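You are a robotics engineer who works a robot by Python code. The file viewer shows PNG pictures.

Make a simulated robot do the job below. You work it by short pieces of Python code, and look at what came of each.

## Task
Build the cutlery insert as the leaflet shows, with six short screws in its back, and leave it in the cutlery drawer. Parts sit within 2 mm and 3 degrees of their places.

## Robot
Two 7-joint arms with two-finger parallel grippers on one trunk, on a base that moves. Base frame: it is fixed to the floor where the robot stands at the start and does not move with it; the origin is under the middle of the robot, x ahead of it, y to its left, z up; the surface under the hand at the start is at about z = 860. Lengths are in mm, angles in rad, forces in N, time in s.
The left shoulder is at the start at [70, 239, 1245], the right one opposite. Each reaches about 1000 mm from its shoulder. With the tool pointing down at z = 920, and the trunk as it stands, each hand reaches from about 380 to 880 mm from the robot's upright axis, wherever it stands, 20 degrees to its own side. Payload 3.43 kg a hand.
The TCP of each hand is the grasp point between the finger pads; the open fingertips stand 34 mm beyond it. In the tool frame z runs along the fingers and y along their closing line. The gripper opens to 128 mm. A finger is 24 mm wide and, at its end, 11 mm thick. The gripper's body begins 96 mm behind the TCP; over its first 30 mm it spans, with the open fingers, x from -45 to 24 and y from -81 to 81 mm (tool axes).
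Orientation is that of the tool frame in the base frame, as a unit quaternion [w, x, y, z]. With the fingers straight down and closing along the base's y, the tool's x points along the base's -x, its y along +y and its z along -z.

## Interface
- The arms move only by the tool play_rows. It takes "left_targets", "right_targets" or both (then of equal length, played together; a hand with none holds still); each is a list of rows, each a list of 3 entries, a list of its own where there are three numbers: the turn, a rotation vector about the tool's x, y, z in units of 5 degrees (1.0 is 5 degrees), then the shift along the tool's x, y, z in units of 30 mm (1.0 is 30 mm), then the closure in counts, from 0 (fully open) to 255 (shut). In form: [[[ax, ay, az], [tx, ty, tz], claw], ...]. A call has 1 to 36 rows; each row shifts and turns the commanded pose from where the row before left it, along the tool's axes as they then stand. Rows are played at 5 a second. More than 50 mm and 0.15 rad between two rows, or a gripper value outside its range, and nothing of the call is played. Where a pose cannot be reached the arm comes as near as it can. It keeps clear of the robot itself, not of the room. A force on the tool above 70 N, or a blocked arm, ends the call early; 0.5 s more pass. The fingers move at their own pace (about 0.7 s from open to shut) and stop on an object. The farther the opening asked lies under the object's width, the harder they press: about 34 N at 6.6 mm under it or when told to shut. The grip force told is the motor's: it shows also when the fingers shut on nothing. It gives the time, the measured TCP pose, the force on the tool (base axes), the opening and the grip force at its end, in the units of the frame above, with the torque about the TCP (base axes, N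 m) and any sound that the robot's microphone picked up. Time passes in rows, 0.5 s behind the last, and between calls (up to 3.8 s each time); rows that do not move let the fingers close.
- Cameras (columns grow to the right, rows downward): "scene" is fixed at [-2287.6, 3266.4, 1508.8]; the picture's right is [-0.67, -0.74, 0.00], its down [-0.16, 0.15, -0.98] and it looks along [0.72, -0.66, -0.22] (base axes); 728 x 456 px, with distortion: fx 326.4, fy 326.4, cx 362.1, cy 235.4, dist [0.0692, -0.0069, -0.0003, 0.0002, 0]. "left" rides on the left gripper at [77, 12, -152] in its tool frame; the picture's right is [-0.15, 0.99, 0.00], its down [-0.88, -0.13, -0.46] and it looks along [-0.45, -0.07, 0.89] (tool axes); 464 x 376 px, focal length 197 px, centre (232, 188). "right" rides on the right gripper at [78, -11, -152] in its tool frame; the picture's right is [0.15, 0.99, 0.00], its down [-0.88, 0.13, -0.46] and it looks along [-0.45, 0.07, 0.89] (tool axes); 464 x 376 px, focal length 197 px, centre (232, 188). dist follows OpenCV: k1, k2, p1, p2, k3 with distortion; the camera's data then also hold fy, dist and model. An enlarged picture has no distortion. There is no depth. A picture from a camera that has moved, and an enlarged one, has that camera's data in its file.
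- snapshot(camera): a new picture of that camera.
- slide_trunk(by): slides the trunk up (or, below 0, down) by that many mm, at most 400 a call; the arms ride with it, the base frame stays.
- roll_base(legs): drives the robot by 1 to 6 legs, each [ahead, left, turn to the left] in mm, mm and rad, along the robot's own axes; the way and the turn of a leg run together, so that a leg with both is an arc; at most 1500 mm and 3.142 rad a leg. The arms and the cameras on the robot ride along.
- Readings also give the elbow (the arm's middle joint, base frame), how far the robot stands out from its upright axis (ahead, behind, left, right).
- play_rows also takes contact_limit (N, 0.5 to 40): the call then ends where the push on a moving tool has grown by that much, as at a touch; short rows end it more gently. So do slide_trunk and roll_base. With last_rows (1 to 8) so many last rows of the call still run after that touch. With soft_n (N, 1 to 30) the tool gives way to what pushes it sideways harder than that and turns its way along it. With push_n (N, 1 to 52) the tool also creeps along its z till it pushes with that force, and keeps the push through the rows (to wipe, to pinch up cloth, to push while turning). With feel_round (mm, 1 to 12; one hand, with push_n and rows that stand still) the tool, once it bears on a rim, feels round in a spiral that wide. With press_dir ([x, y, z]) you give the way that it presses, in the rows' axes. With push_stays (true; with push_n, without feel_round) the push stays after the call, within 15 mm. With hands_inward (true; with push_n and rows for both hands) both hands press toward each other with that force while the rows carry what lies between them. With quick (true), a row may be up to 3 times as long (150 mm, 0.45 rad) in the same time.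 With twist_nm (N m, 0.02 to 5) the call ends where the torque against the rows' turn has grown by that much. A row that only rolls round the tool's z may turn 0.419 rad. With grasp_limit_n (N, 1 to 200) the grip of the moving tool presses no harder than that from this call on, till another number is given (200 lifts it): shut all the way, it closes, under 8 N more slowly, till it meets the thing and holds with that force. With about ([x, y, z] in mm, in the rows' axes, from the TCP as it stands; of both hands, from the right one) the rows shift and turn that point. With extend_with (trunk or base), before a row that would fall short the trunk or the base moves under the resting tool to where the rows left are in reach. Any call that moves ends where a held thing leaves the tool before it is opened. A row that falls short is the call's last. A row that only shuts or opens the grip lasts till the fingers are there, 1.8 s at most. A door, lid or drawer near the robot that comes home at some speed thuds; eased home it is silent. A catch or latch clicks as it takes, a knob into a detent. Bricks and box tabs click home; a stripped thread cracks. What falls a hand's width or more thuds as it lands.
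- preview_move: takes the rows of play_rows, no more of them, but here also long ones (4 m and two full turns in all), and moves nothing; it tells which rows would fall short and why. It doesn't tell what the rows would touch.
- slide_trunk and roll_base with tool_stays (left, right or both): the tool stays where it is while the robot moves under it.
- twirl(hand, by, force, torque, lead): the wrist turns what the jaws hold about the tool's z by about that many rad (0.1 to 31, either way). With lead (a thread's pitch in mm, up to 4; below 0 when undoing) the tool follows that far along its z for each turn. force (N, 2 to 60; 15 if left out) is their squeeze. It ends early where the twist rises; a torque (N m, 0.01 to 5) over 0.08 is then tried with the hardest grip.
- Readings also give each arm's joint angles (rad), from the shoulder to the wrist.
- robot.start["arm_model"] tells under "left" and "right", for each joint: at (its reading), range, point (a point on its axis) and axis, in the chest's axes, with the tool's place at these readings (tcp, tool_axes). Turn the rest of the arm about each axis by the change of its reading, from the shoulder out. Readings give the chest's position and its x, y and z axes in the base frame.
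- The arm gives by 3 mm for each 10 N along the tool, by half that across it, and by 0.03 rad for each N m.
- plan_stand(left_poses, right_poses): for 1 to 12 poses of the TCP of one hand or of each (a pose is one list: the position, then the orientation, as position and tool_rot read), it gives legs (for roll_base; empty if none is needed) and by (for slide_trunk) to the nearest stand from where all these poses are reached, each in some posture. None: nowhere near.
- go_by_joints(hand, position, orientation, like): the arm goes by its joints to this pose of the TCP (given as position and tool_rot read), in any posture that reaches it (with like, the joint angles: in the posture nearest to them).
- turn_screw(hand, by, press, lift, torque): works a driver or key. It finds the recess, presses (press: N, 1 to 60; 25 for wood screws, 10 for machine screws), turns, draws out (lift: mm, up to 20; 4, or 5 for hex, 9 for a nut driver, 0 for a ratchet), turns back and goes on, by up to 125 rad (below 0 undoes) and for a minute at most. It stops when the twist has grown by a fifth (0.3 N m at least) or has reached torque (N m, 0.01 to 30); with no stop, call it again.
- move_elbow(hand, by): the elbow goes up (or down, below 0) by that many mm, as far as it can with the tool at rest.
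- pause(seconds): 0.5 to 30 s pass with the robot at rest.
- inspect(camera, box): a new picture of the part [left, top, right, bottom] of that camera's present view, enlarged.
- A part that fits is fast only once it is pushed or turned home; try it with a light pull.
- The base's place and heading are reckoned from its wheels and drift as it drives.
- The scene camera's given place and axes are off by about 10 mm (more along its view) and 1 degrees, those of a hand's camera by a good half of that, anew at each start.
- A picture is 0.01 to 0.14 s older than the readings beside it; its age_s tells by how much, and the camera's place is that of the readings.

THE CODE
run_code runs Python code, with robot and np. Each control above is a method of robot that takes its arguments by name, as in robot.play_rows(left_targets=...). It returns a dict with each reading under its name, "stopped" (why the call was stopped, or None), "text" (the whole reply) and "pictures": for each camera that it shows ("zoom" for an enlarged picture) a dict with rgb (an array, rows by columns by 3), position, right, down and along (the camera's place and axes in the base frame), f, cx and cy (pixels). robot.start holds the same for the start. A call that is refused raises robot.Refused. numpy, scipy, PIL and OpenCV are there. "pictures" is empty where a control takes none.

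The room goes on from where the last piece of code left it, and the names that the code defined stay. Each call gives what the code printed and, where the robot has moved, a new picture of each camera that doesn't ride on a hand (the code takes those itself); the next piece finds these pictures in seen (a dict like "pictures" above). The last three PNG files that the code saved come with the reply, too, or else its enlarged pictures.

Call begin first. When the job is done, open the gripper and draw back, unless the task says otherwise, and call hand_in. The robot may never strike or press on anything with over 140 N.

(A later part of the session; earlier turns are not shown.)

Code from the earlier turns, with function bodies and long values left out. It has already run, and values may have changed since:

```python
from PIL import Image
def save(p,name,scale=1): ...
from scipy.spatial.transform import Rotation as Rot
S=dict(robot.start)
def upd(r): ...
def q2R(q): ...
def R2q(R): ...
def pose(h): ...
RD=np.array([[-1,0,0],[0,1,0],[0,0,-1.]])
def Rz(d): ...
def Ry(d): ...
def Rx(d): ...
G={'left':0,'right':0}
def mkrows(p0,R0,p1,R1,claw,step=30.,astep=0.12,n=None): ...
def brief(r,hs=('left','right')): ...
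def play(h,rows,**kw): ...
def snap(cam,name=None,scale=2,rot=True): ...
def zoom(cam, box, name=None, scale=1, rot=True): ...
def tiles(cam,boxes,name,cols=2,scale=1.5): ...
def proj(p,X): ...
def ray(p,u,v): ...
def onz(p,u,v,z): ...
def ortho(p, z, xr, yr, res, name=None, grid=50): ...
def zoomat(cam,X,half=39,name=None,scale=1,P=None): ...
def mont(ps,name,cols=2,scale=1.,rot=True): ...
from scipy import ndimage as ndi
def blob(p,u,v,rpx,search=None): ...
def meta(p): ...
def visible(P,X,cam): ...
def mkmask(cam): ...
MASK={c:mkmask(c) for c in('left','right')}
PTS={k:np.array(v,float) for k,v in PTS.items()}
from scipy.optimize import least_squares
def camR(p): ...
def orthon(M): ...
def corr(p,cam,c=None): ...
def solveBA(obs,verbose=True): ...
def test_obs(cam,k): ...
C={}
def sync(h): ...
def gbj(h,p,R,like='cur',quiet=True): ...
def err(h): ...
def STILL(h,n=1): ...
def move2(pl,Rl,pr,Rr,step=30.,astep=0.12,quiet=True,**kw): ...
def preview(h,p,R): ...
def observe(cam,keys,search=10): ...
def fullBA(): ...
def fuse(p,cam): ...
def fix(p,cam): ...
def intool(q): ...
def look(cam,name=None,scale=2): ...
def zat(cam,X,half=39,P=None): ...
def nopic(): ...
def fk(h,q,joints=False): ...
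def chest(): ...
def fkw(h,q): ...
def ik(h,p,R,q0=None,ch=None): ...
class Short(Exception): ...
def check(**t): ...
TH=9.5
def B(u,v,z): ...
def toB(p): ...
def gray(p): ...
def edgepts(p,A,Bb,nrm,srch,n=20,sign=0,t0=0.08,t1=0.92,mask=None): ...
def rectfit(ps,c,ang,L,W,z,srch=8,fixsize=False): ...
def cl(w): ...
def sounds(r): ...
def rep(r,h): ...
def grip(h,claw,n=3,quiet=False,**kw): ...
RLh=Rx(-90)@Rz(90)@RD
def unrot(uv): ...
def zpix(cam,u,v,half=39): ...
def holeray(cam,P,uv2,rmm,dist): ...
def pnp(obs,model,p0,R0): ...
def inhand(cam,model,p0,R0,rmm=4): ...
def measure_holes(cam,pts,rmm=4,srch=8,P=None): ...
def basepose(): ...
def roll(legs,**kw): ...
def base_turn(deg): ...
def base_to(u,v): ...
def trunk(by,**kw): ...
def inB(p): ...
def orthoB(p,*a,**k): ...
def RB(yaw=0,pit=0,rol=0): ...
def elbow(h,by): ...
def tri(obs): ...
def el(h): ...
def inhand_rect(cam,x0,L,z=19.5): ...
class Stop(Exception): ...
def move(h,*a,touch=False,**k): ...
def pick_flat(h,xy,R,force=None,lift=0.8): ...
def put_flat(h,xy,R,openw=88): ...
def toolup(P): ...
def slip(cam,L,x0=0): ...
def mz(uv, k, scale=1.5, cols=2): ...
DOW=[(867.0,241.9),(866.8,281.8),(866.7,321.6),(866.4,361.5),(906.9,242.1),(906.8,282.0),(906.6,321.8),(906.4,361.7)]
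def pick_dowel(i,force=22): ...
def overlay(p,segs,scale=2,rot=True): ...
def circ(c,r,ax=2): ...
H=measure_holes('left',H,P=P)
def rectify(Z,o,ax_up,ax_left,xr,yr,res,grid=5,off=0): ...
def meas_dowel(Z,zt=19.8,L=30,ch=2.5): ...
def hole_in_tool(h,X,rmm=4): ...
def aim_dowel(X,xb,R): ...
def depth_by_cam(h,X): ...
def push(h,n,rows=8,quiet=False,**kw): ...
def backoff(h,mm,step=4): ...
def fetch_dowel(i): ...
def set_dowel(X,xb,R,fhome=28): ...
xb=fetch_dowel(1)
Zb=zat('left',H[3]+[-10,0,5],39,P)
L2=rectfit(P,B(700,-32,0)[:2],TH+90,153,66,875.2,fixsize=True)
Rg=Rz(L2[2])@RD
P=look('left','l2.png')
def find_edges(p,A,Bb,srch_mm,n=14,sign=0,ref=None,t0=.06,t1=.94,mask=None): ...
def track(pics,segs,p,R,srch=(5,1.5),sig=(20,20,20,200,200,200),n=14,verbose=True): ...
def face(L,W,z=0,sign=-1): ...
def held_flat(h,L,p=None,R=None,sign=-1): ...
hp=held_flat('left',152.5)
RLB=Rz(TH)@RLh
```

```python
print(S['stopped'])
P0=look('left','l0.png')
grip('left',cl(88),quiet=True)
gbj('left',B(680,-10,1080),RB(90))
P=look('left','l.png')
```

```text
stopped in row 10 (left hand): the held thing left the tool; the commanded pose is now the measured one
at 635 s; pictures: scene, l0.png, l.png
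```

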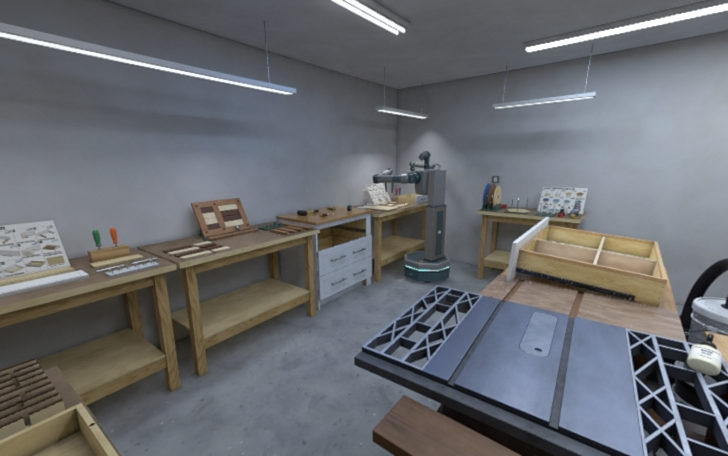

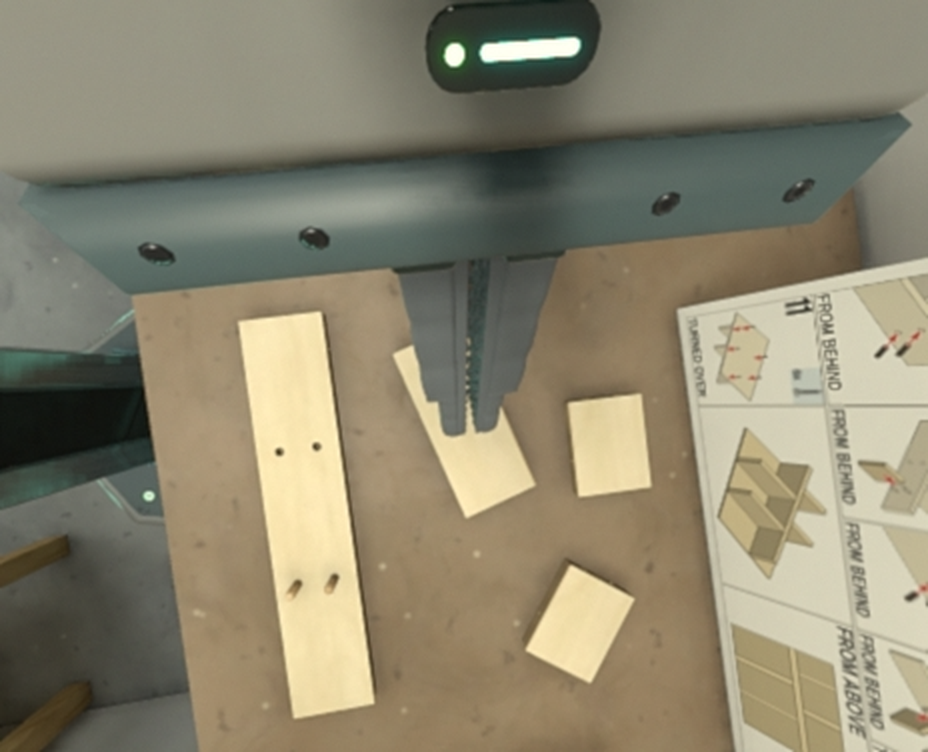

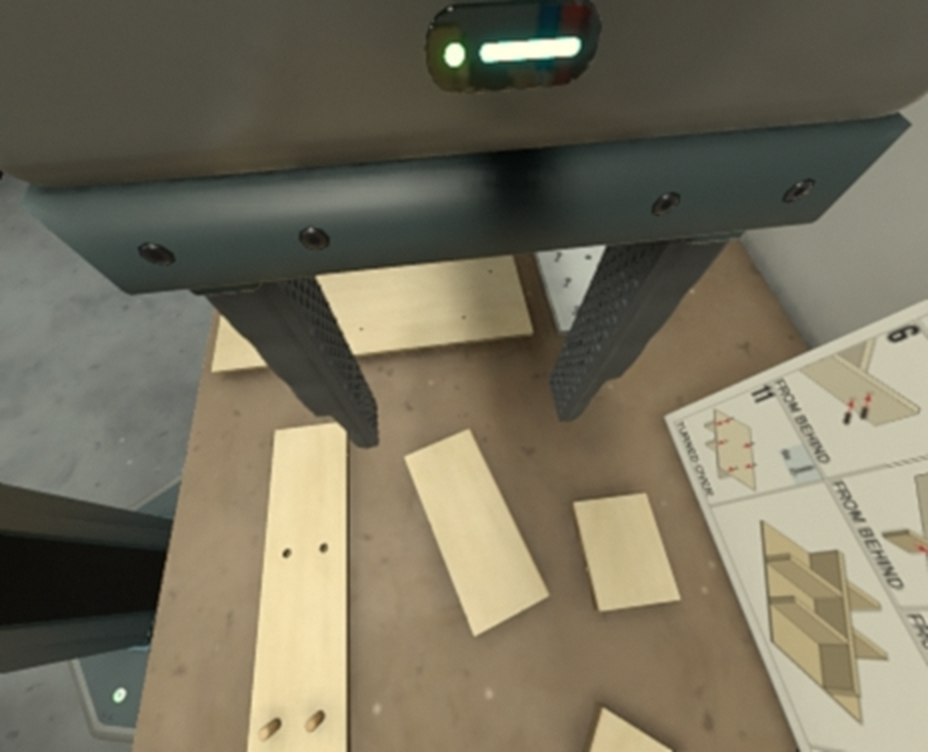

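```python
L2=rectfit(P,B(688,-25,0)[:2],TH+106,152.5,66,875.2,srch=12,fixsize=True); print(toB([*L2[:2],0]))
move('left',B(640,120,1030),RB(30))
move('left',B(600,110,1000),RB(-45,-20),hold=2); el('left')
P=look('left','l.png')
a=np.array([np.cos(np.radians(L2[2])),np.sin(np.radians(L2[2])),0]);c=np.array([L2[0],L2[1],868])
mont([zat('left',c+a*55,39,P),zat('left',c-a*45,39,P),zat('left',B(805,-80,868),39,P),zat('left',B(757,-232,868),39,P)],'z1.png',scale=1.3)
```

```text
rect [677.96  73.55 115.71 153.24  66.01] n [20, 20, 20, 20] mad 0.04
[680.80584963 -39.35448602   0.        ]
left elbow [ 529.  505. 1201.] [1.337, 1.063, -1.4, 2.492, -1.934, 1.412, -2.274]
at 641 s; pictures: scene, l.png, z1.png
```

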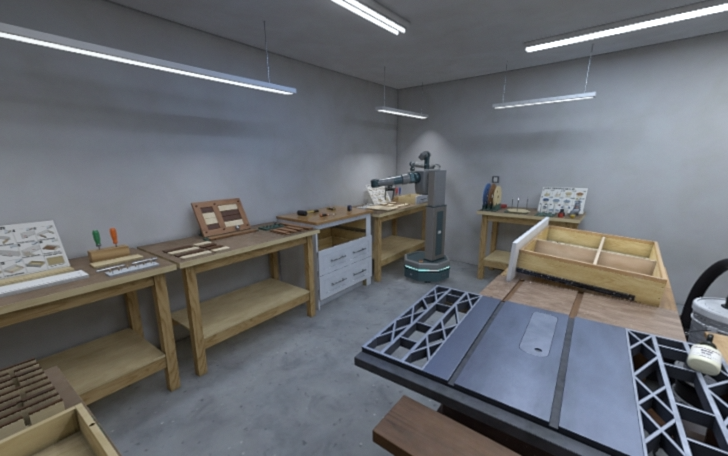

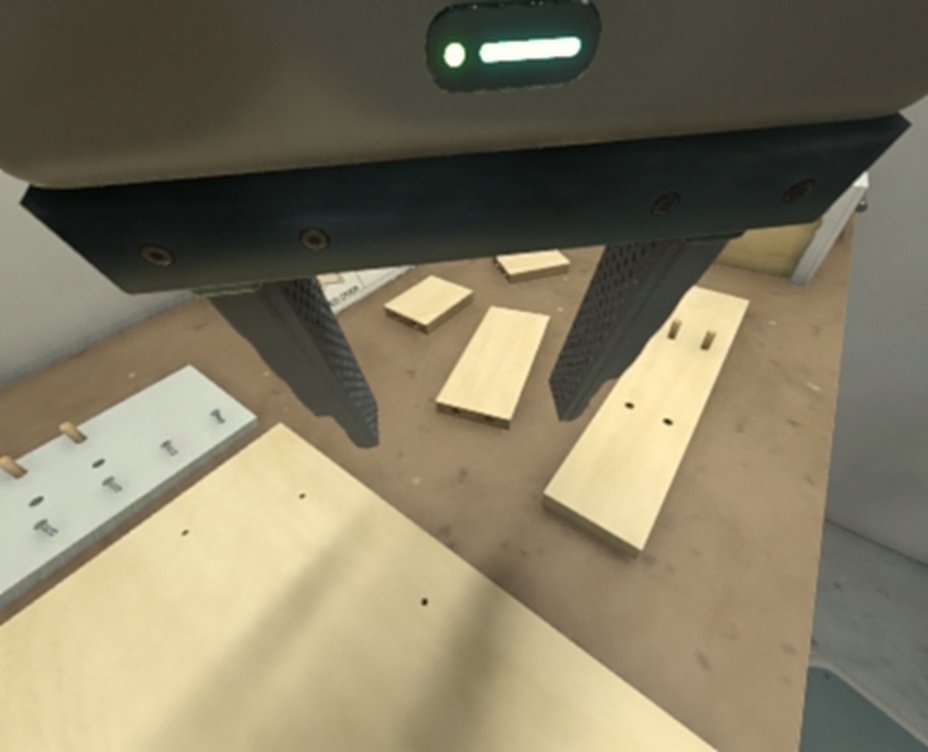

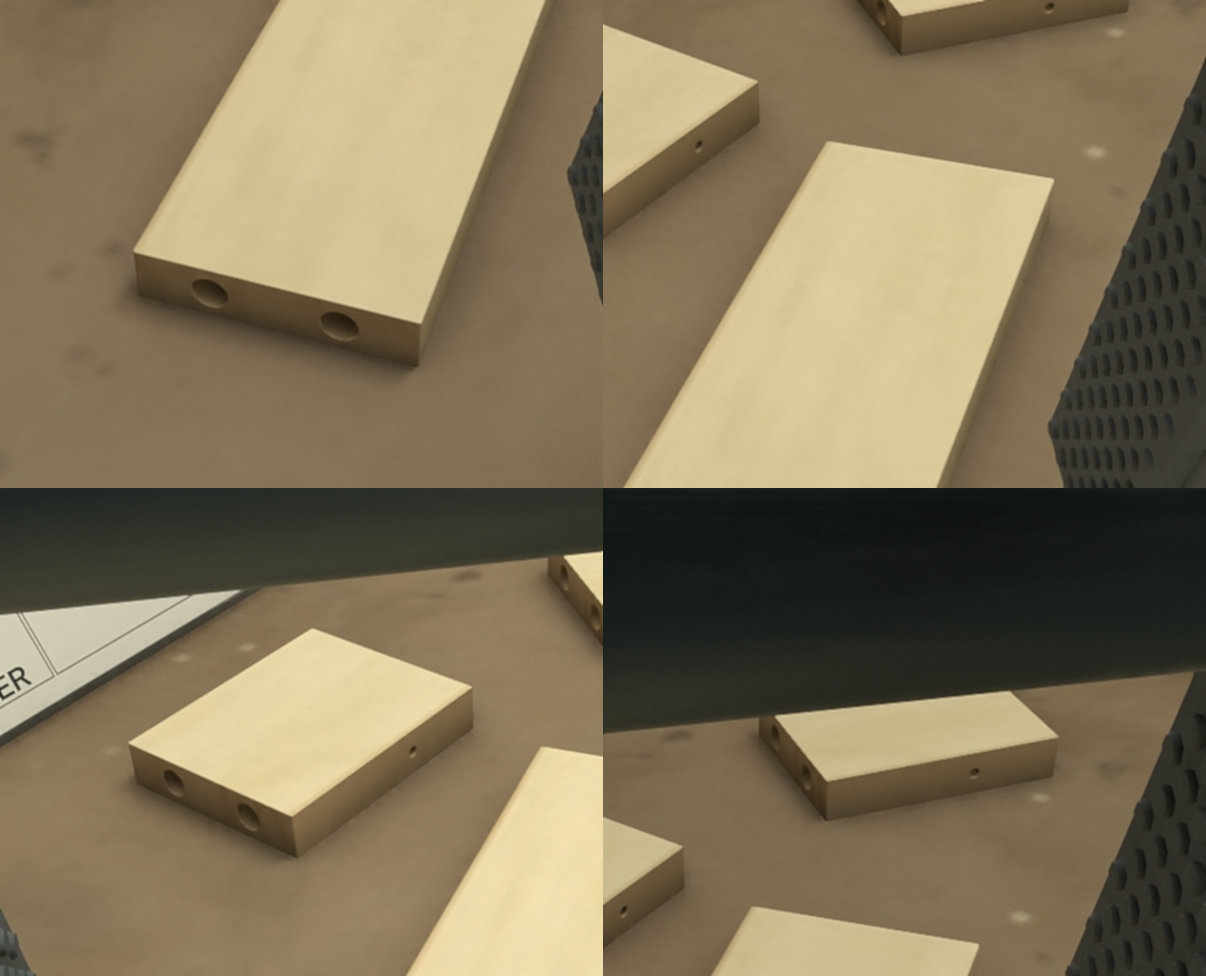

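```python
move('left',B(640,100,1040),RB(45))
move('left',B(640,110,1000),RB(90),hold=2)
P=look('left')
pk=['p2','p3','p4','p1']
ph=measure_holes('left',[PTS['p2'],PTS['p3']],2,10,P); print([toB(x).round(1) for x in ph])
e=edgepts(P,B(560,127,882.3),B(760,127,882.3),B(0,-1,0),6,sign=-1,mask=MASK['left']); print(np.array([toB(x) for x in e]).round(1)[::4])
Rg=Rz(L2[2])@RD
move('left',[L2[0],L2[1],960],Rg,hold=2)
P=look('left'); L2=rectfit(P,L2[:2],L2[2],153,66,875.2,fixsize=True)
pick_flat('left',L2[:2],Rg,force=14,lift=0.3)
move('left',d=[0,0,28],step=4)
hp=held_flat('left',153)
nopic()
```

```text
[array([702.7, 165.6, 882.4]), array([592.7, 165.6, 882.2])]
[[726.3 131.3 882.3]]
rect [678.77  72.48 115.83 152.98  66.  ] n [20, 20, 20, 20] mad 0.07
[left t=653] p=[679.5, 71.4, 894.1] err=[ 0.7 -1.1  0. ] [-2.  1.  2.] F=[-0.1, 0.4, 0.3] T=[-0.02, 0.01, 0.05] w=87.8 g=0.0
    stopped in row 6 (left hand): the force on the tool changed by as much as was asked; the commanded pose now lies on the row's line, as far along as the tool got
[left t=657] p=[678.6, 70.7, 894.6] err=[-0.2 -1.8  0.2] [-3. -1.  2.] F=[-0.16, -0.02, 0.25] T=[-0.02, -0.03, 0.01] w=66.0 g=13.4
 track shift [-1.71 -0.4   1.02] turn deg [ 0.05 -0.25 -0.06] inl [14, 14, 16, 16] of 60 mad 0.02
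  held at [-1.71 -0.4  20.52] [ 0.05 -0.25 -0.06]
at 659 s; pictures: scene, n.png
```

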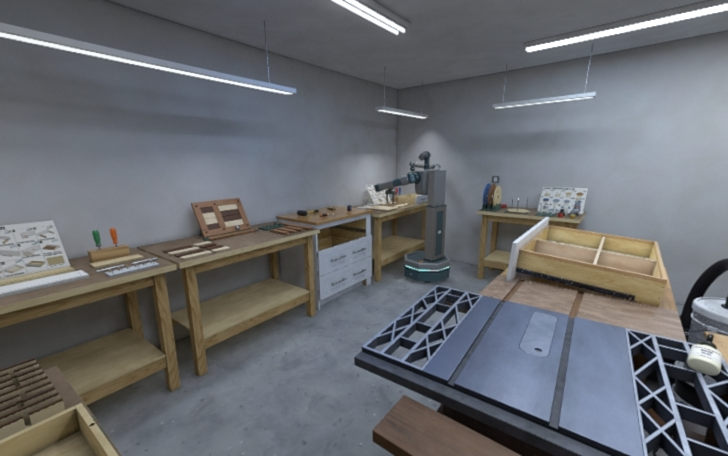

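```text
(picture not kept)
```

```python
PEDGE=135.6
def to_ledge(hp,L,u=650):
    move('left',d=[0,0,926-C['left'][0][2]],step=3)
    move('left',B(u,PEDGE+8+hp[0][0],926),RB(90),step=10,astep=0.06)
    move('left',B(u,PEDGE+8+hp[0][0],912),step=0.8,contact_limit=1.5,touch=True)
    grip('left',cl(86),n=3,quiet=True)
    move('left',d=[0,0,25],step=8)
    move('left',B(u,PEDGE-15,945),step=10,hold=2)
    P=look('left'); r=rectfit(P,B(u,PEDGE+8,0)[:2],TH+90,L,66,897.3,fixsize=True); print('on ledge',toB([r[0],r[1],0]).round(1),r[2]-TH)
    return r,P
def deep_grip(r,L,force=16):
    cu,cv,_=toB([r[0],r[1],0]); R=Rz(r[2])@RD; off=cv-(PEDGE-15.5)
    g=np.array([r[0],r[1],0])+R[:,0]*off
    move('left',[g[0],g[1],925],R,step=8)
    move('left',[g[0],g[1],898],R,step=3,contact_limit=2.5)
    grip('left',cl(70),n=2,quiet=True); grip('left',255,n=7,grasp_limit_n=force)
    move('left',d=[0,0,8],step=2)
    return held_flat('left',L,np.array([-off,0,1.]),np.eye(3),sign=0)
r_,P=to_ledge(hp,153)
hp=deep_grip(r_,153)
P2=look('left'); mont([P,P2],'z1.png',scale=1.3)
```

```text
[left t=668] p=[618.0, 247.6, 915.8] err=[0.3 0.4 0. ] [-3.  3.  6.] F=[0.1, -0.5, -0.8] T=[0.02, -0.04, -0.02] w=66.0 g=14.4
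    stopped in row 15 (left hand): the force on the tool changed by as much as was asked; the commanded pose now lies on the row's line, as far along as the tool got
rect [617.04 249.21  99.76 153.    64.45] n [0, 20, 20, 20] mad 0.14
on ledge [649.7 144.    0. ] 90.25863452945877
[left t=677] p=[619.6, 224.6, 898.7] err=[-1.5 -1.1  0.7] [-0.  6. -1.] F=[0.15, -0.03, 0.29] T=[0.01, -0.03, -0.04] w=65.6 g=13.9
 track shift [-0.96 -0.38  2.33] turn deg [0.7  0.24 0.1 ] inl [14, 0, 10, 11] of 41 mad 0.03
  held at [-24.82  -0.38   3.33] [0.7  0.24 0.1 ]
at 678 s; pictures: scene, z1.png
```

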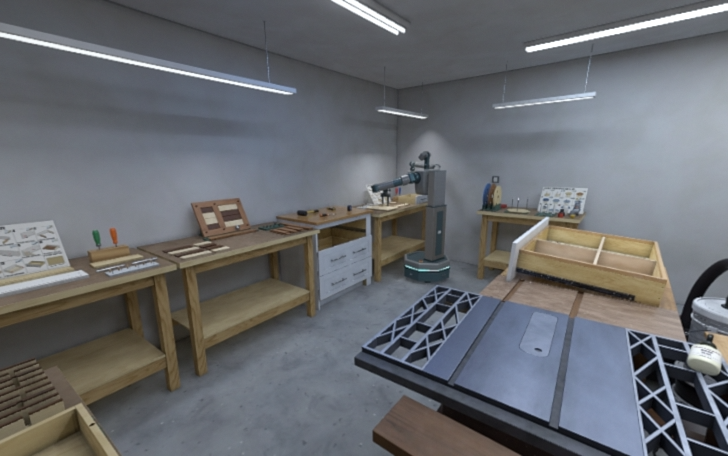

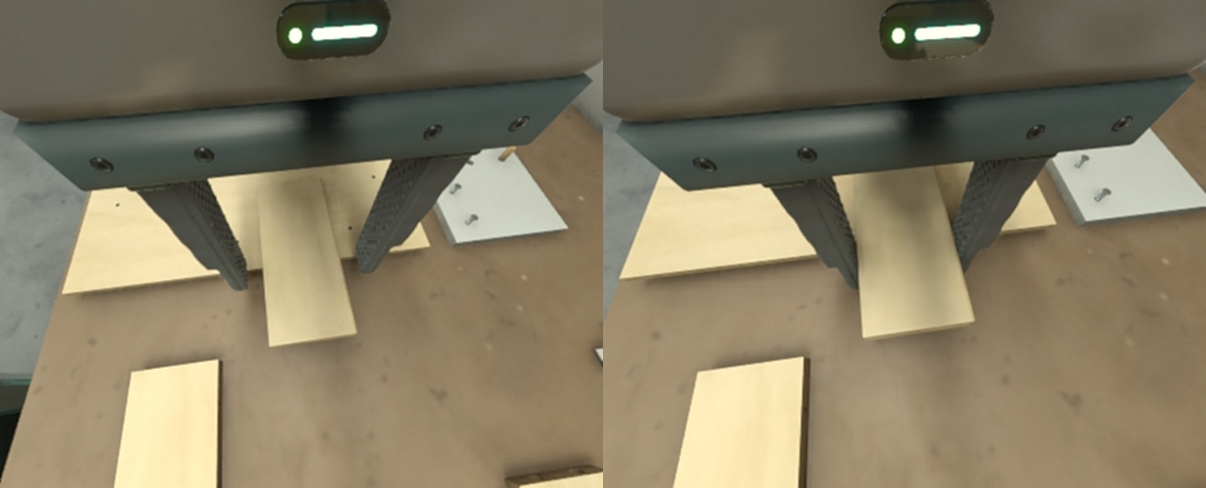

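```python
RRx=Rz(TH)@Rx(90)@RD
grip('right',cl(50),quiet=True,grasp_limit_n=24)
move('right',B(620,-250,1130),Rz(TH)@Rx(30)@RD); el('right')
move('right',B(650,-90,1080),Rz(TH)@Rx(70)@RD); el('right')
move('right',B(650,-20,1050),RRx); el('right')
move('left',B(650,120,1061),RB(90),step=8)
hp=held_flat('left',153,*hp,sign=0)
P=look('right','r.png')
```

```text
right elbow [ 383. -596. 1261.] [1.595, 0.752, -1.346, 1.843, -1.154, 1.386, -2.264]
right elbow [ 407. -541. 1102.] [1.138, 0.581, -1.157, 1.78, -1.004, 0.902, -2.515]
[right t=688] p=[648.2, 77.6, 1061.0] err=[0. 0. 0.] [0. 0. 0.] F=[-0.1, -0.6, -0.3] T=[0.0, -0.03, -0.03] w=50.9 g=0.0
    the right forearm leant on something, up to 41 N
    stops so far: 1
    stopped in row 3 (right hand): the arm was blocked (forearm on something outside); the commanded pose is now the measured one
Traceback (most recent call last):
  File "code59", line 6, in <module>
    move('right',B(650,-20,1050),RRx); el('right')
    ~~~~^^^^^^^^^^^^^^^^^^^^^^^^^^^^^
  File "code40", line 6, in move
    if r['stopped'] and not(touch and 'as much as was asked' in r['stopped']) and not k.get('push_n'): raise Stop(r['stopped'])
                                                                                                       ^^^^^^^^^^^^^^^^^^^^^^^^
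Stop: stopped in row 3 (right hand): the arm was blocked (forearm on something outside); the commanded pose is now the measured one
at 688 s; pictures: scene
```

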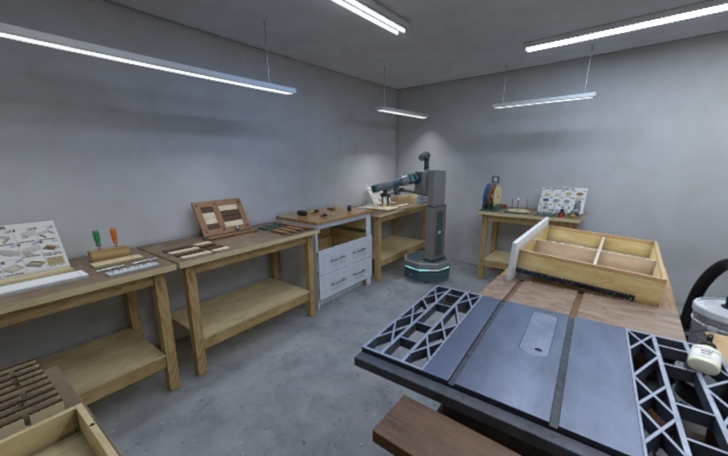

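```python
el('right'); print([toB(x).round(0) for x in fkw('right',S['right_joint angles'])[2]])
move('right',d=[0,0,50],step=10); el('right')
elbow('right',150)
move('right',B(620,-200,1180),Rz(TH)@Rx(30)@RD); el('right')
gbj('right',B(580,-450,1180),RB(0)); el('right')
grip('right',0,quiet=True)
P=look('right','r.png')
orthoB(P,955,[400,850],[-800,-300],0.7,'o.png',50)
```

```text
right elbow [ 404. -492. 1025.] [0.941, 0.456, -1.101, 1.698, -0.819, 0.787, -2.813]
[array([ 135., -185., 1246.]), array([ 118., -260., 1246.]), array([ 196., -336., 1178.]), array([ 403., -492., 1024.]), array([ 498., -431., 1029.]), array([ 650., -266., 1075.]), array([ 650., -211., 1072.])]
right elbow [ 416. -501. 1051.] [1.016, 0.469, -1.094, 1.756, -0.827, 0.759, -2.702]
elbow [ 426. -525. 1116.] (array([-1.2,  0.1, -0.1]), array([1., 2., 2.])) None [1.21, 0.529, -1.384, 1.754, -0.461, 0.621, -2.991]
    right hand out of reach, approached as far as the arm can: row 1
    stops so far: 1
right elbow [ 387. -562. 1384.] [1.983, 0.66, -1.763, 1.843, -0.908, 1.141, -2.293]
right elbow [ 290. -629. 1386.] [2.124, 0.913, -1.873, 1.826, -1.216, 1.628, -2.496]
at 696 s; pictures: scene, r.png, o.png
```

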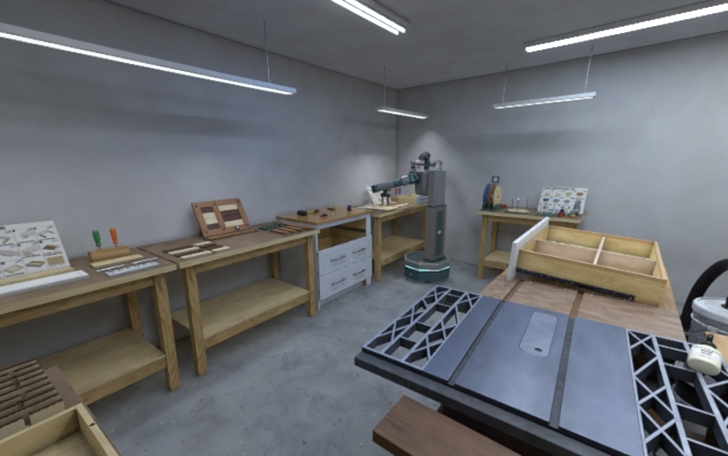

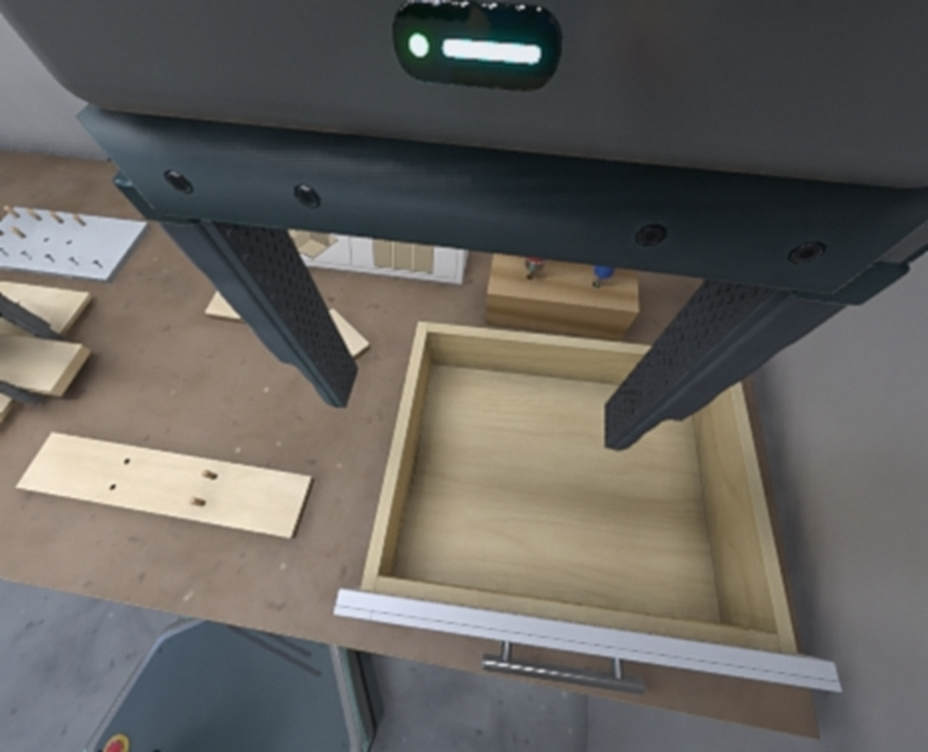

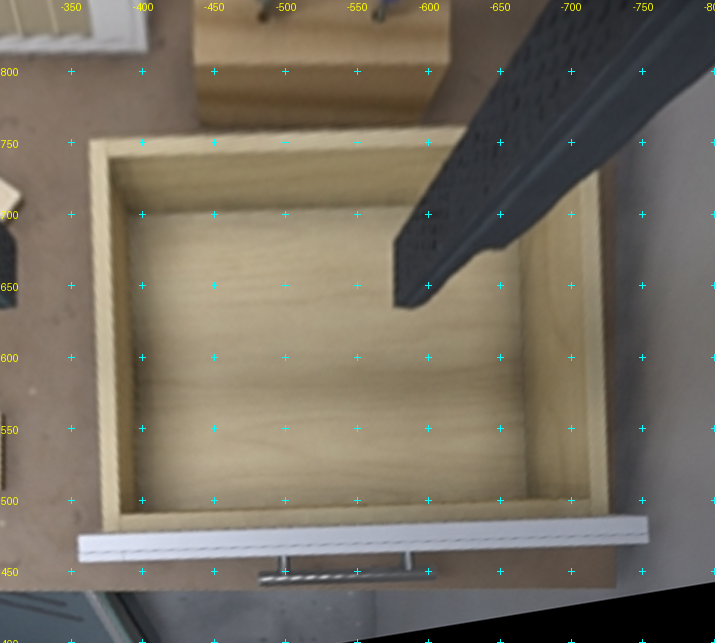

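```python
BOXES={'bench':([425,-800,0],[1100,640,860]),'drawer':([440,-760,860],[775,-345,975]),'wallR':([-2000,-1500,0],[1500,-815,2500]),'wallB':([1097,-1500,0],[1500,3000,2500]),'cabinet':([400,660,0],[1100,1500,905]),'drivers':([825,-630,860],[915,-420,1060]),'leaflet':([940,-395,860],[1100,45,1130])}
def clearance(h,q=None):
    pts=[toB(x) for x in fkw(h,S[h+'_joint angles'] if q is None else q)[2]]
    best=(1e9,'')
    for i,j,r0,r1 in((2,3,60,72),(3,4,72,55),(4,5,52,45)):
        for t in np.linspace(0,1,8):
            x=pts[i]*(1-t)+pts[j]*t; r=r0*(1-t)+r1*t
            for n,(lo,hi) in BOXES.items():
                d=np.linalg.norm(np.maximum(0,np.maximum(np.array(lo)-x,x-np.array(hi))))-r
                if d<best[0]: best=(round(d),n)
    return best
def gmove(h,p,R=None,seg=40,aseg=0.16,minclear=35,**kw):
    p0,R0=C[h]; p=np.array(p,float)
    if R is None:R=R0
    pr=mkrows(p0,R0,p,R,G[h],30,0.12)
    if len(pr)>36: pr=mkrows(p0,R0,p,R,G[h],n=36)
    check(**{h+'_targets':pr})
    rv=Rot.from_matrix(R0.T@R).as_rotvec(); n=max(1,int(np.ceil(max(np.linalg.norm(p-p0)/seg,np.linalg.norm(rv)/aseg))))
    c0=clearance(h)
    for i in range(1,n+1):
        r=move(h,p0+(p-p0)*i/n,R0@Rot.from_rotvec(rv*i/n).as_matrix(),chk=False,**kw)
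        c=clearance(h)
        if c[0]<minclear and c[0]<c0[0]-2: el(h); raise Stop('clearance %s'%(c,))
    print(h,'clear',c,'elbow',toB(S[h+'_elbow']).round(0)); return r
hp=held_flat('left',153,*hp,sign=0)
move('left',B(640,20,960),RB(90),step=10)
gmove('left',B(640,20,985),Rz(TH)@Rx(-30)@Rz(90)@RD,astep=0.05,step=10)
hp=held_flat('left',153,*hp,sign=0)
gmove('left',B(630,20,1040),Rz(TH)@Rx(-60)@Rz(90)@RD,astep=0.05,step=10)
hp=held_flat('left',153,*hp,sign=0)
gmove('left',B(620,20,1090),RLB,astep=0.05,step=10)
hp=held_flat('left',153,*hp,sign=0)
grip('right',cl(50),quiet=True)
move('right',B(600,-200,1240),RB(0)); el('right')
move('right',B(620,9,1230),RB(0),hold=2); el('right')
P=look('right','r.png')
```

```text
track shift [ 0.03 -0.02  0.36] turn deg [0.21 0.35 0.02] inl [14, 0, 12, 11] of 42 mad 0.04
  held at [-24.79  -0.4    3.69] [0.9  0.59 0.13]
left clear (191, 'bench') elbow [ 551.  457. 1122.]
 track shift [ 1.91  0.15 -0.57] turn deg [ 0.47 -1.08 -0.06] inl [11, 3, 12, 14] of 43 mad 0.04
  held at [-22.89  -0.23   3.1 ] [ 1.38 -0.49  0.06]
left clear (173, 'cabinet') elbow [ 481.  526. 1109.]
 track shift [-0.25 -0.25 -1.09] turn deg [-1.07 -3.    0.15] inl [13, 4, 10, 7] of 52 mad 0.08
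  held at [-23.12  -0.46   2.  ] [ 0.31 -3.49  0.17]
left clear (102, 'bench') elbow [ 422.  525. 1034.]
 track shift [0.29 0.02 0.36] turn deg [-0.23  2.32 -0.31] inl [14, 14, 11, 13] of 56 mad 0.08
  held at [-22.86  -0.44   2.38] [ 0.08 -1.17 -0.14]
right elbow [ 406. -482. 1471.] [2.183, 0.438, -1.763, 1.789, -1.016, 1.541, -2.08]
right elbow [ 476. -298. 1481.] [2.162, -0.023, -1.714, 1.496, -0.967, 1.482, -1.92]
at 721 s; pictures: scene, r.png
```

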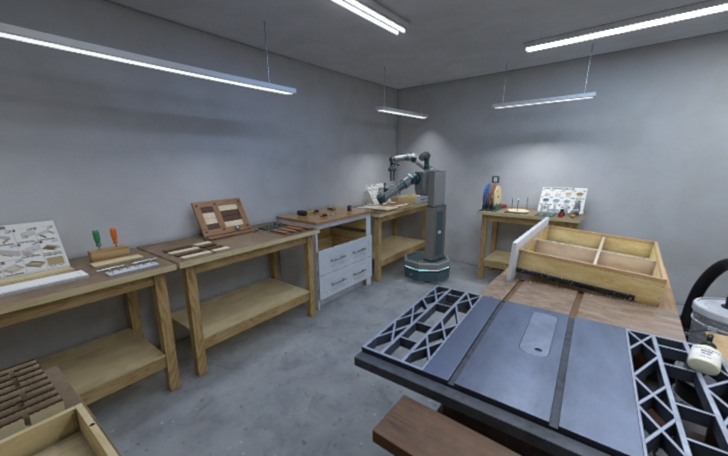

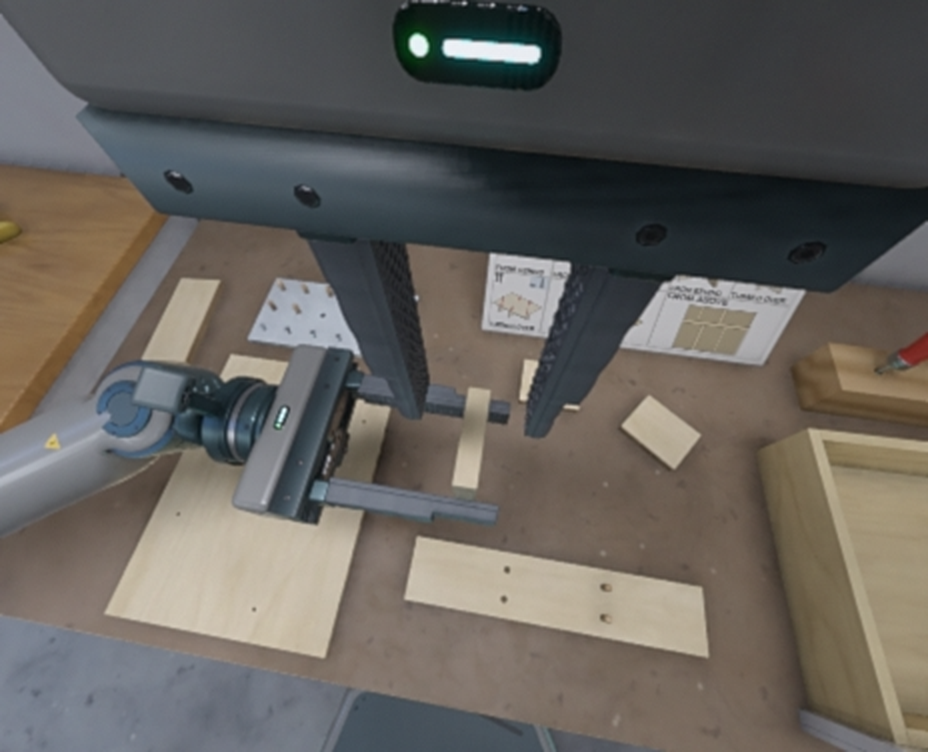

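```python
def take_from_left(hp,L,cover=45,force=24,yaw180=False):
    P=look('left'); pc=P['tp']+P['tR']@(hp[0]+hp[1]@[0,0,7.5]); Rw=P['tR']@hp[1]
    up=Rw[:,0]; top=pc+up*L/2
    y=-Rw[:,2]; z=-up; Rr=np.stack([np.cross(y,z),y,z],1)
    if yaw180: Rr=Rr@Rz(180)
    tcp=top+z*(cover-34)
    print('receiver',toB(tcp).round(1),np.degrees(Rot.from_matrix(RB(0).T@Rr).as_rotvec()).round(2))
    move('right',tcp-z*65,Rr,step=15)
    move('right',tcp,Rr,step=6,contact_limit=3,hold=2)
    grip('right',cl(22),n=2,quiet=True)
    r=grip('right',255,n=7,grasp_limit_n=force); rep(r,'left')
    assert 13<S['right_width']<16
    grip('left',cl(100),n=3,quiet=True)
    move('left',d=-C['left'][1][:,2]*70,step=12)
take_from_left(hp,153)
P=look('left');P2=look('right'); mont([P,P2],'z1.png',scale=1.4)
```

```text
receiver [ 623.2    9.5 1132.7] [-0.97  0.59 -0.02]
[right t=728] p=[612.6, 112.3, 1133.2] err=[-0.5  0.1  0.5] [-0.  2. -0.] F=[0.17, 1.23, 0.42] T=[-0.03, 0.03, 0.0] w=14.7 g=22.6
    stops so far: 1
[left t=728] p=[610.9, 123.1, 1089.3] err=[ 2.7  1.  -0.7] [-4.  7. -3.] F=[-0.12, -1.36, -1.01] T=[0.1, -0.05, -0.03] w=65.6 g=13.8
    stops so far: 1
at 732 s; pictures: scene, z1.png
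```

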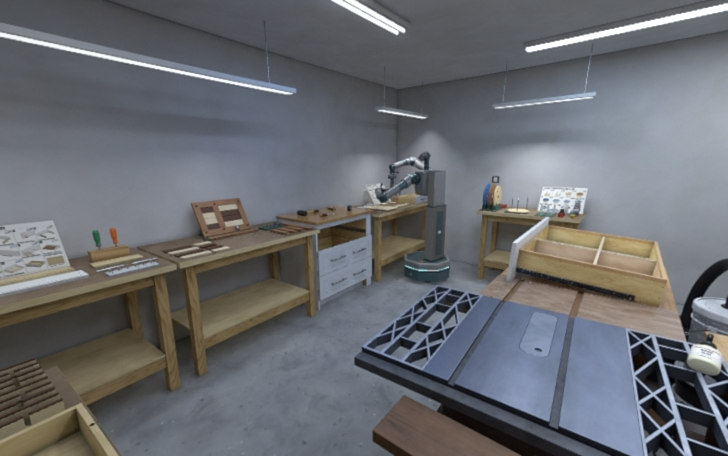

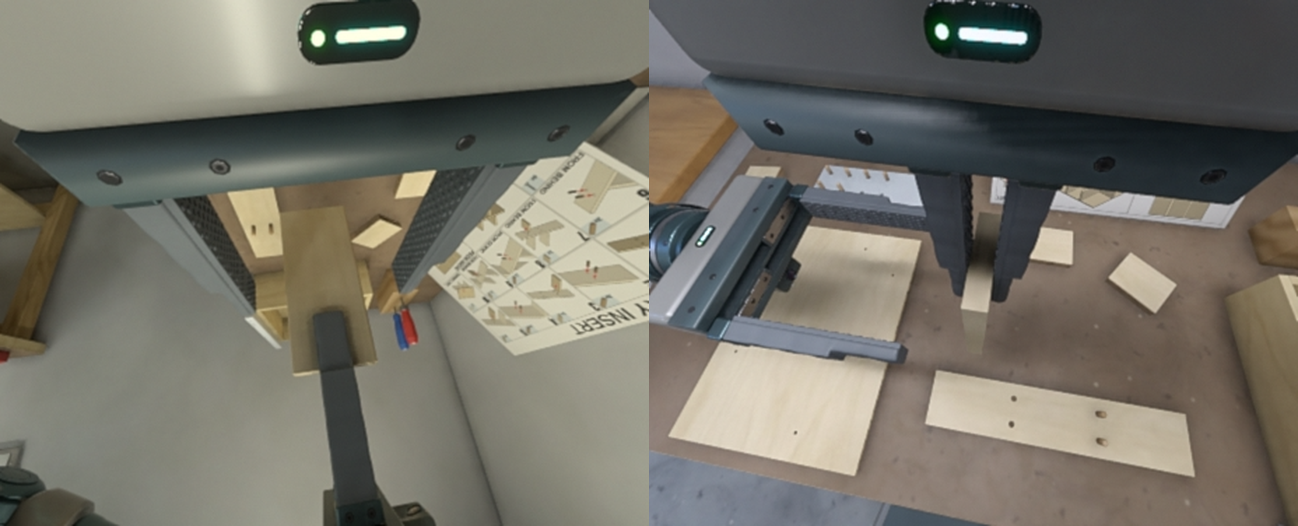

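```python
def boxsegs(L):
    # object frame: origin at the middle of the lower (dowel) end; z down; x across the width
    return {'near':[([33,7.5,-L],[33,7.5,0]),([33,-7.5,-L],[33,-7.5,0]),([33,-7.5,0],[33,7.5,0]),([33,-7.5,-L],[33,7.5,-L]),([15,7.5,-L],[33,7.5,-L]),([15,-7.5,-L],[33,-7.5,-L])],
            'face':[([33,7.5,-L],[33,7.5,0]),([-33,7.5,-L],[-33,7.5,0]),([-33,7.5,0],[33,7.5,0])]}
def to_frame(Z,p,R):
    q=dict(Z); q['position']=R.T@(Z['position']-p)
    for k in('right','down','along'): q[k]=R.T@Z[k]
    return q
def held_up(L,p=None,R=None,useleft=True):
    if p is None: p=np.array([0,0,L-11.]);R=np.eye(3)
    Pr=look('right'); bs=boxsegs(L)
    if useleft:
        Pl=look('left')
        Zl=[to_frame(zat('left',Pr['tp']+Pr['tR']@(p+R@[0,7.5,z]),50,Pl),Pr['tp'],Pr['tR']) for z in(-L*0.25,-L*0.75)]
        p,R=track(Zl,bs['face'],p,R,srch=(4,1.5),sig=(5,.3,5,3,50,3)); print('  by left',p.round(2),np.degrees(Rot.from_matrix(R).as_rotvec()).round(2))
    Zr=intool(zat('right',Pr['tp']+Pr['tR']@(p+R@[33,0,-L*0.7]),39,Pr))
    p,R=track([Zr],bs['near'],p,R,srch=(2,1),sig=(5,5,.15,30,30,10)); print('  by right',p.round(2),np.degrees(Rot.from_matrix(R).as_rotvec()).round(2))
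    ov=overlay(Zr,[[p+R@np.array(a,float),p+R@np.array(b,float)] for a,b in bs['near']])
    return p,R,Zr,ov
dp,dR,Zr,ov=held_up(153)
mont([Image.fromarray(Zr['rgb']).rotate(180).resize((928,752),Image.LANCZOS),ov],'z1.png',scale=0.75)
```

```text
track shift [-2.02 -0.24  1.3 ] turn deg [-0.07 -0.33 -0.  ] inl [16, 12, 14] of 47 mad 0.06
  by left [ -2.02  -0.24 143.3 ] [-0.07 -0.33 -0.  ]
 track shift [ 1.12 -0.34  0.04] turn deg [-0.02 -0.21  0.01] inl [12, 14, 14, 14, 11, 13] of 78 mad 0.07
  by right [ -0.9   -0.58 143.35] [-0.09 -0.54  0.01]
at 732 s; pictures: z1.png
```

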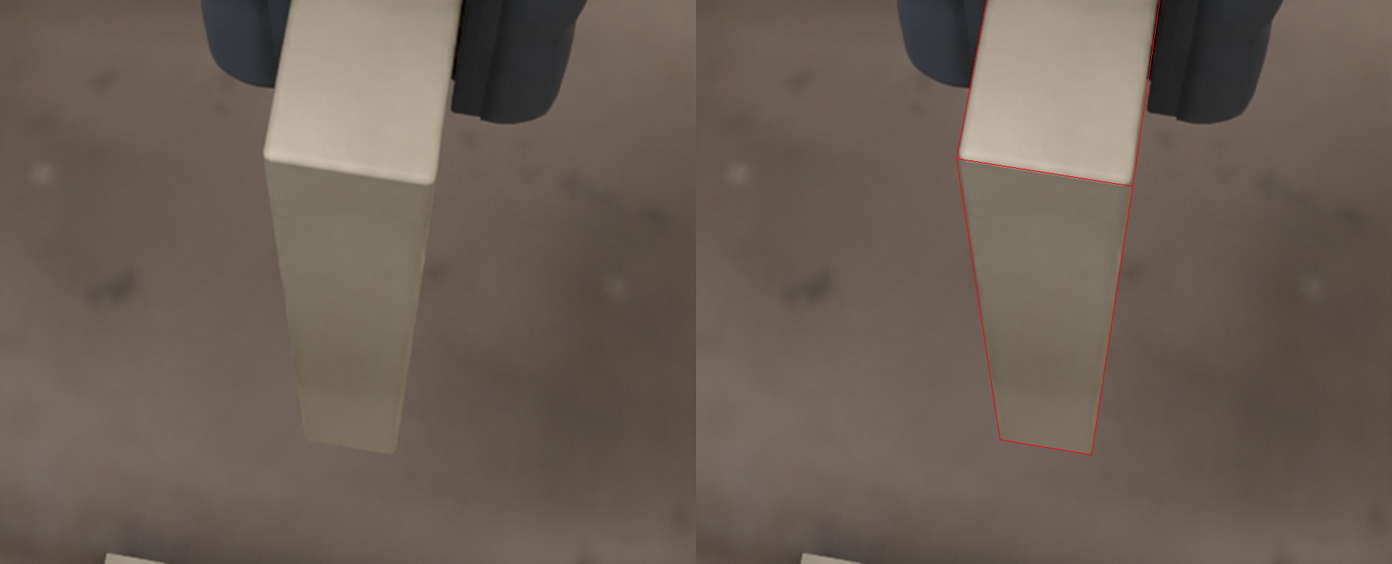

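```python
gmove('left',B(600,250,1120),Rz(TH)@Rx(-45)@Rz(90)@RD)
move('left',B(560,300,1150),RB(45))
dR=Rot.from_rotvec(np.radians([-0.09,-0.42,0])).as_matrix()
SPc=B(541,-100,875.2); SPR=RB(0)
def spine_pose(h,c,R,ys=(-140,-70,70,140),Ls=330):
    P=look(h); ps=[zat(h,c+R@[0,y,0],45,P) for y in ys]
    c2,R2=track(ps,face(66,Ls),c,R,srch=(4,1.2),sig=(20,20,1.0,1,1,100),n=40)
    return c2,R2,P
def tool_for(pt,Rpart,dp,dR):
    Rt=Rpart@dR.T; return pt-Rt@dp,Rt
pt,Rt=tool_for(SPc+SPR@[0,-55,-60],SPR,dp,dR)
move('right',pt+[0,0,40],Rt,step=15,astep=0.05)
move('right',pt,Rt,step=10,hold=3); el('right')
SPc,SPR,P=spine_pose('right',SPc,SPR); print(toB(SPc).round(2),np.degrees(Rot.from_matrix(RB(0).T@SPR).as_rotvec()).round(2))
hs=measure_holes('right',[SPc+SPR@[a,55,0] for a in(15,-15)],P=P); print([ (SPR.T@(x-SPc)).round(2) for x in hs])
mont([P,zat('right',SPc+SPR@[10,-55,-20],39,P)],'z1.png',scale=1.4)
```

```text
left clear (371, 'cabinet') elbow [ 331.  614. 1342.]
right elbow [ 450. -460. 1427.] [2.058, 0.36, -1.929, 2.115, -1.248, 1.206, -1.756]
 track shift [ 0.53  0.61 -0.23] turn deg [ 0.01 -0.29  0.15] inl [67, 65, 44, 40] of 216 mad 0.03
[540.47 -99.39 875.43] [ 0.01 -0.29  0.15]
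[array([15.01, 54.87, -0.  ]), array([-14.95,  54.84,  -0.  ])]
at 745 s; pictures: scene, z1.png
```

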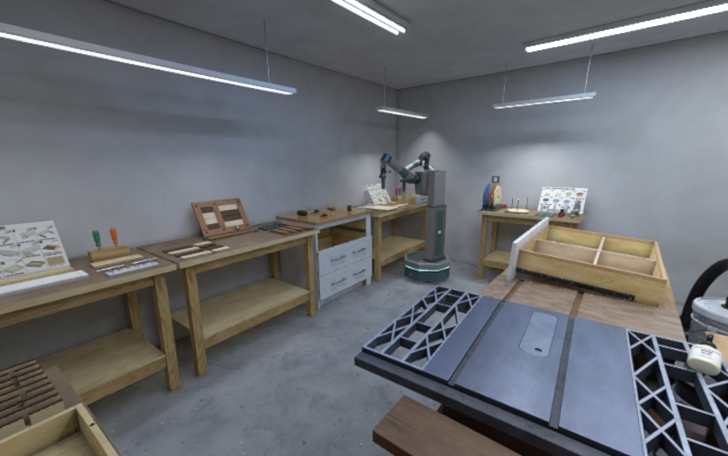

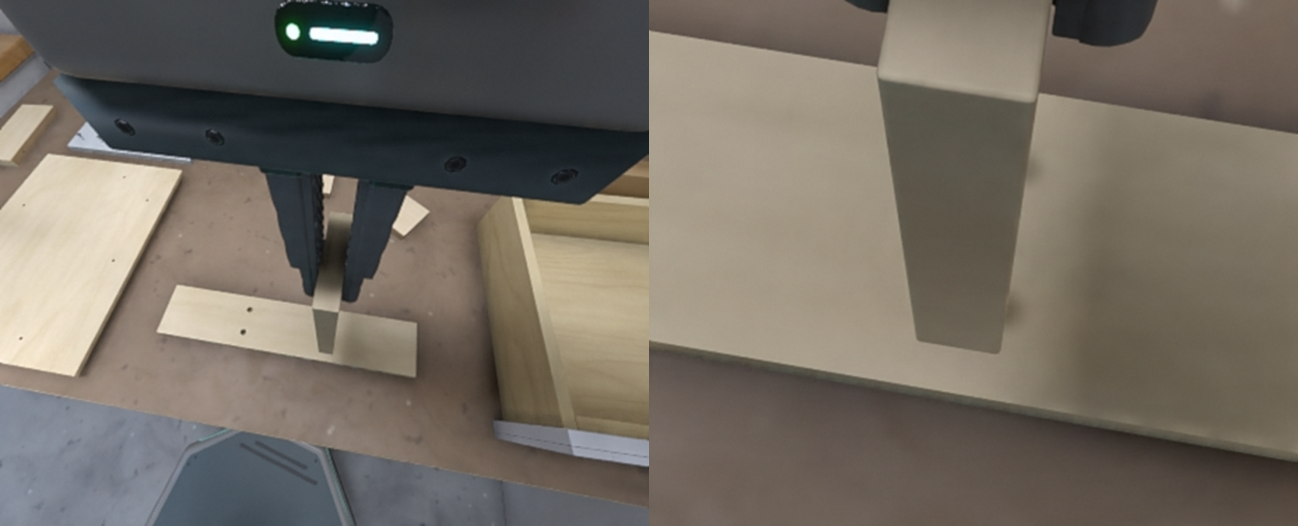

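```python
def level(R):
    yaw=np.degrees(np.arctan2(R[1,1],R[0,1]))-90; return Rz(yaw)@RD
def servo_div(L,ypos,gap=23,tol=0.35,iters=4,ys=(-140,-70,70,140)):
    global dp,dR,SPc,SPR
    for it in range(iters):
        SPc,SPR,P=spine_pose('right',SPc,level(SPR),ys)
        Zr=intool(zat('right',P['tp']+P['tR']@(dp+dR@[33,0,-L*0.7]),39,P))
        dp,dR=track([Zr],boxsegs(L)['near'],dp,dR,srch=(2,1),sig=(5,5,.05,30,10,10),verbose=False)
        pw=P['tp']+P['tR']@dp; Rw=P['tR']@dR; Rl=level(SPR)
        tgt=SPc+SPR@[0,ypos,0]+[0,0,gap]; e=tgt-pw; er=Rot.from_matrix(Rl@Rw.T).as_rotvec()
        print('  servo: off',toB(e).round(2),'deg',np.degrees(toB(er)).round(2),'in hand',dp.round(2))
        if np.abs(e[:2]).max()<tol and abs(e[2])<2 and np.abs(er).max()<0.008: return True
        if it==iters-1: break
        p0,R0=C['right']; Rn=R0 if np.abs(er).max()<0.005 else Rot.from_rotvec(er).as_matrix()@R0
        move('right',p0+R0@dp+e-Rn@dp,Rn,step=6,hold=3,contact_limit=3)
    return False
servo_div(153,-55,iters=5)
zc0=S['right_position'][2]
r=move('right',d=[0,0,-22],step=0.7,contact_limit=6,touch=True,quiet=False)
print('gap now',S['right_position'][2]-dp[2]-875.2)
P=look('right'); mont([P,zat('right',SPc+SPR@[10,-55,-20],39,P)],'z1.png',scale=1.4)
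```

```text
track shift [-0.   -0.02  0.01] turn deg [ 0.01 -0.28 -0.01] inl [67, 64, 45, 40] of 216 mad 0.03
  servo: off [ -0.33   0.59 -36.77] deg [ 0.23  0.15 -0.14] in hand [ -0.91  -0.85 143.35]
 track shift [ 0.55 -0.81  0.2 ] turn deg [ 0.01 -0.18  0.02] inl [53, 58, 40, 40] of 203 mad 0.03
  servo: off [ 0.56 -0.12  0.01] deg [ 0.23  0.04 -0.04] in hand [ -0.93  -0.79 143.35]
 track shift [ 0.05 -0.01 -0.09] turn deg [ 0.01 -0.14 -0.01] inl [52, 59, 40, 40] of 203 mad 0.03
  servo: off [ 0.35  0.01 -0.06] deg [0.24 0.05 0.03] in hand [ -0.93  -0.83 143.36]
[right t=752] p=[559.7, -62.2, 1035.6] err=[0.4 0.1 0. ] [-2. -1.  0.] F=[-0.9, -0.6, 0.1] T=[-0.02, -0.03, 0.01] w=14.7 g=22.2
    stops so far: 1
    stopped in row 15 (right hand): the force on the tool changed by as much as was asked; the commanded pose now lies on the row's line, as far along as the tool got
gap now 17.044566099404733
at 752 s; pictures: scene, z1.png
```

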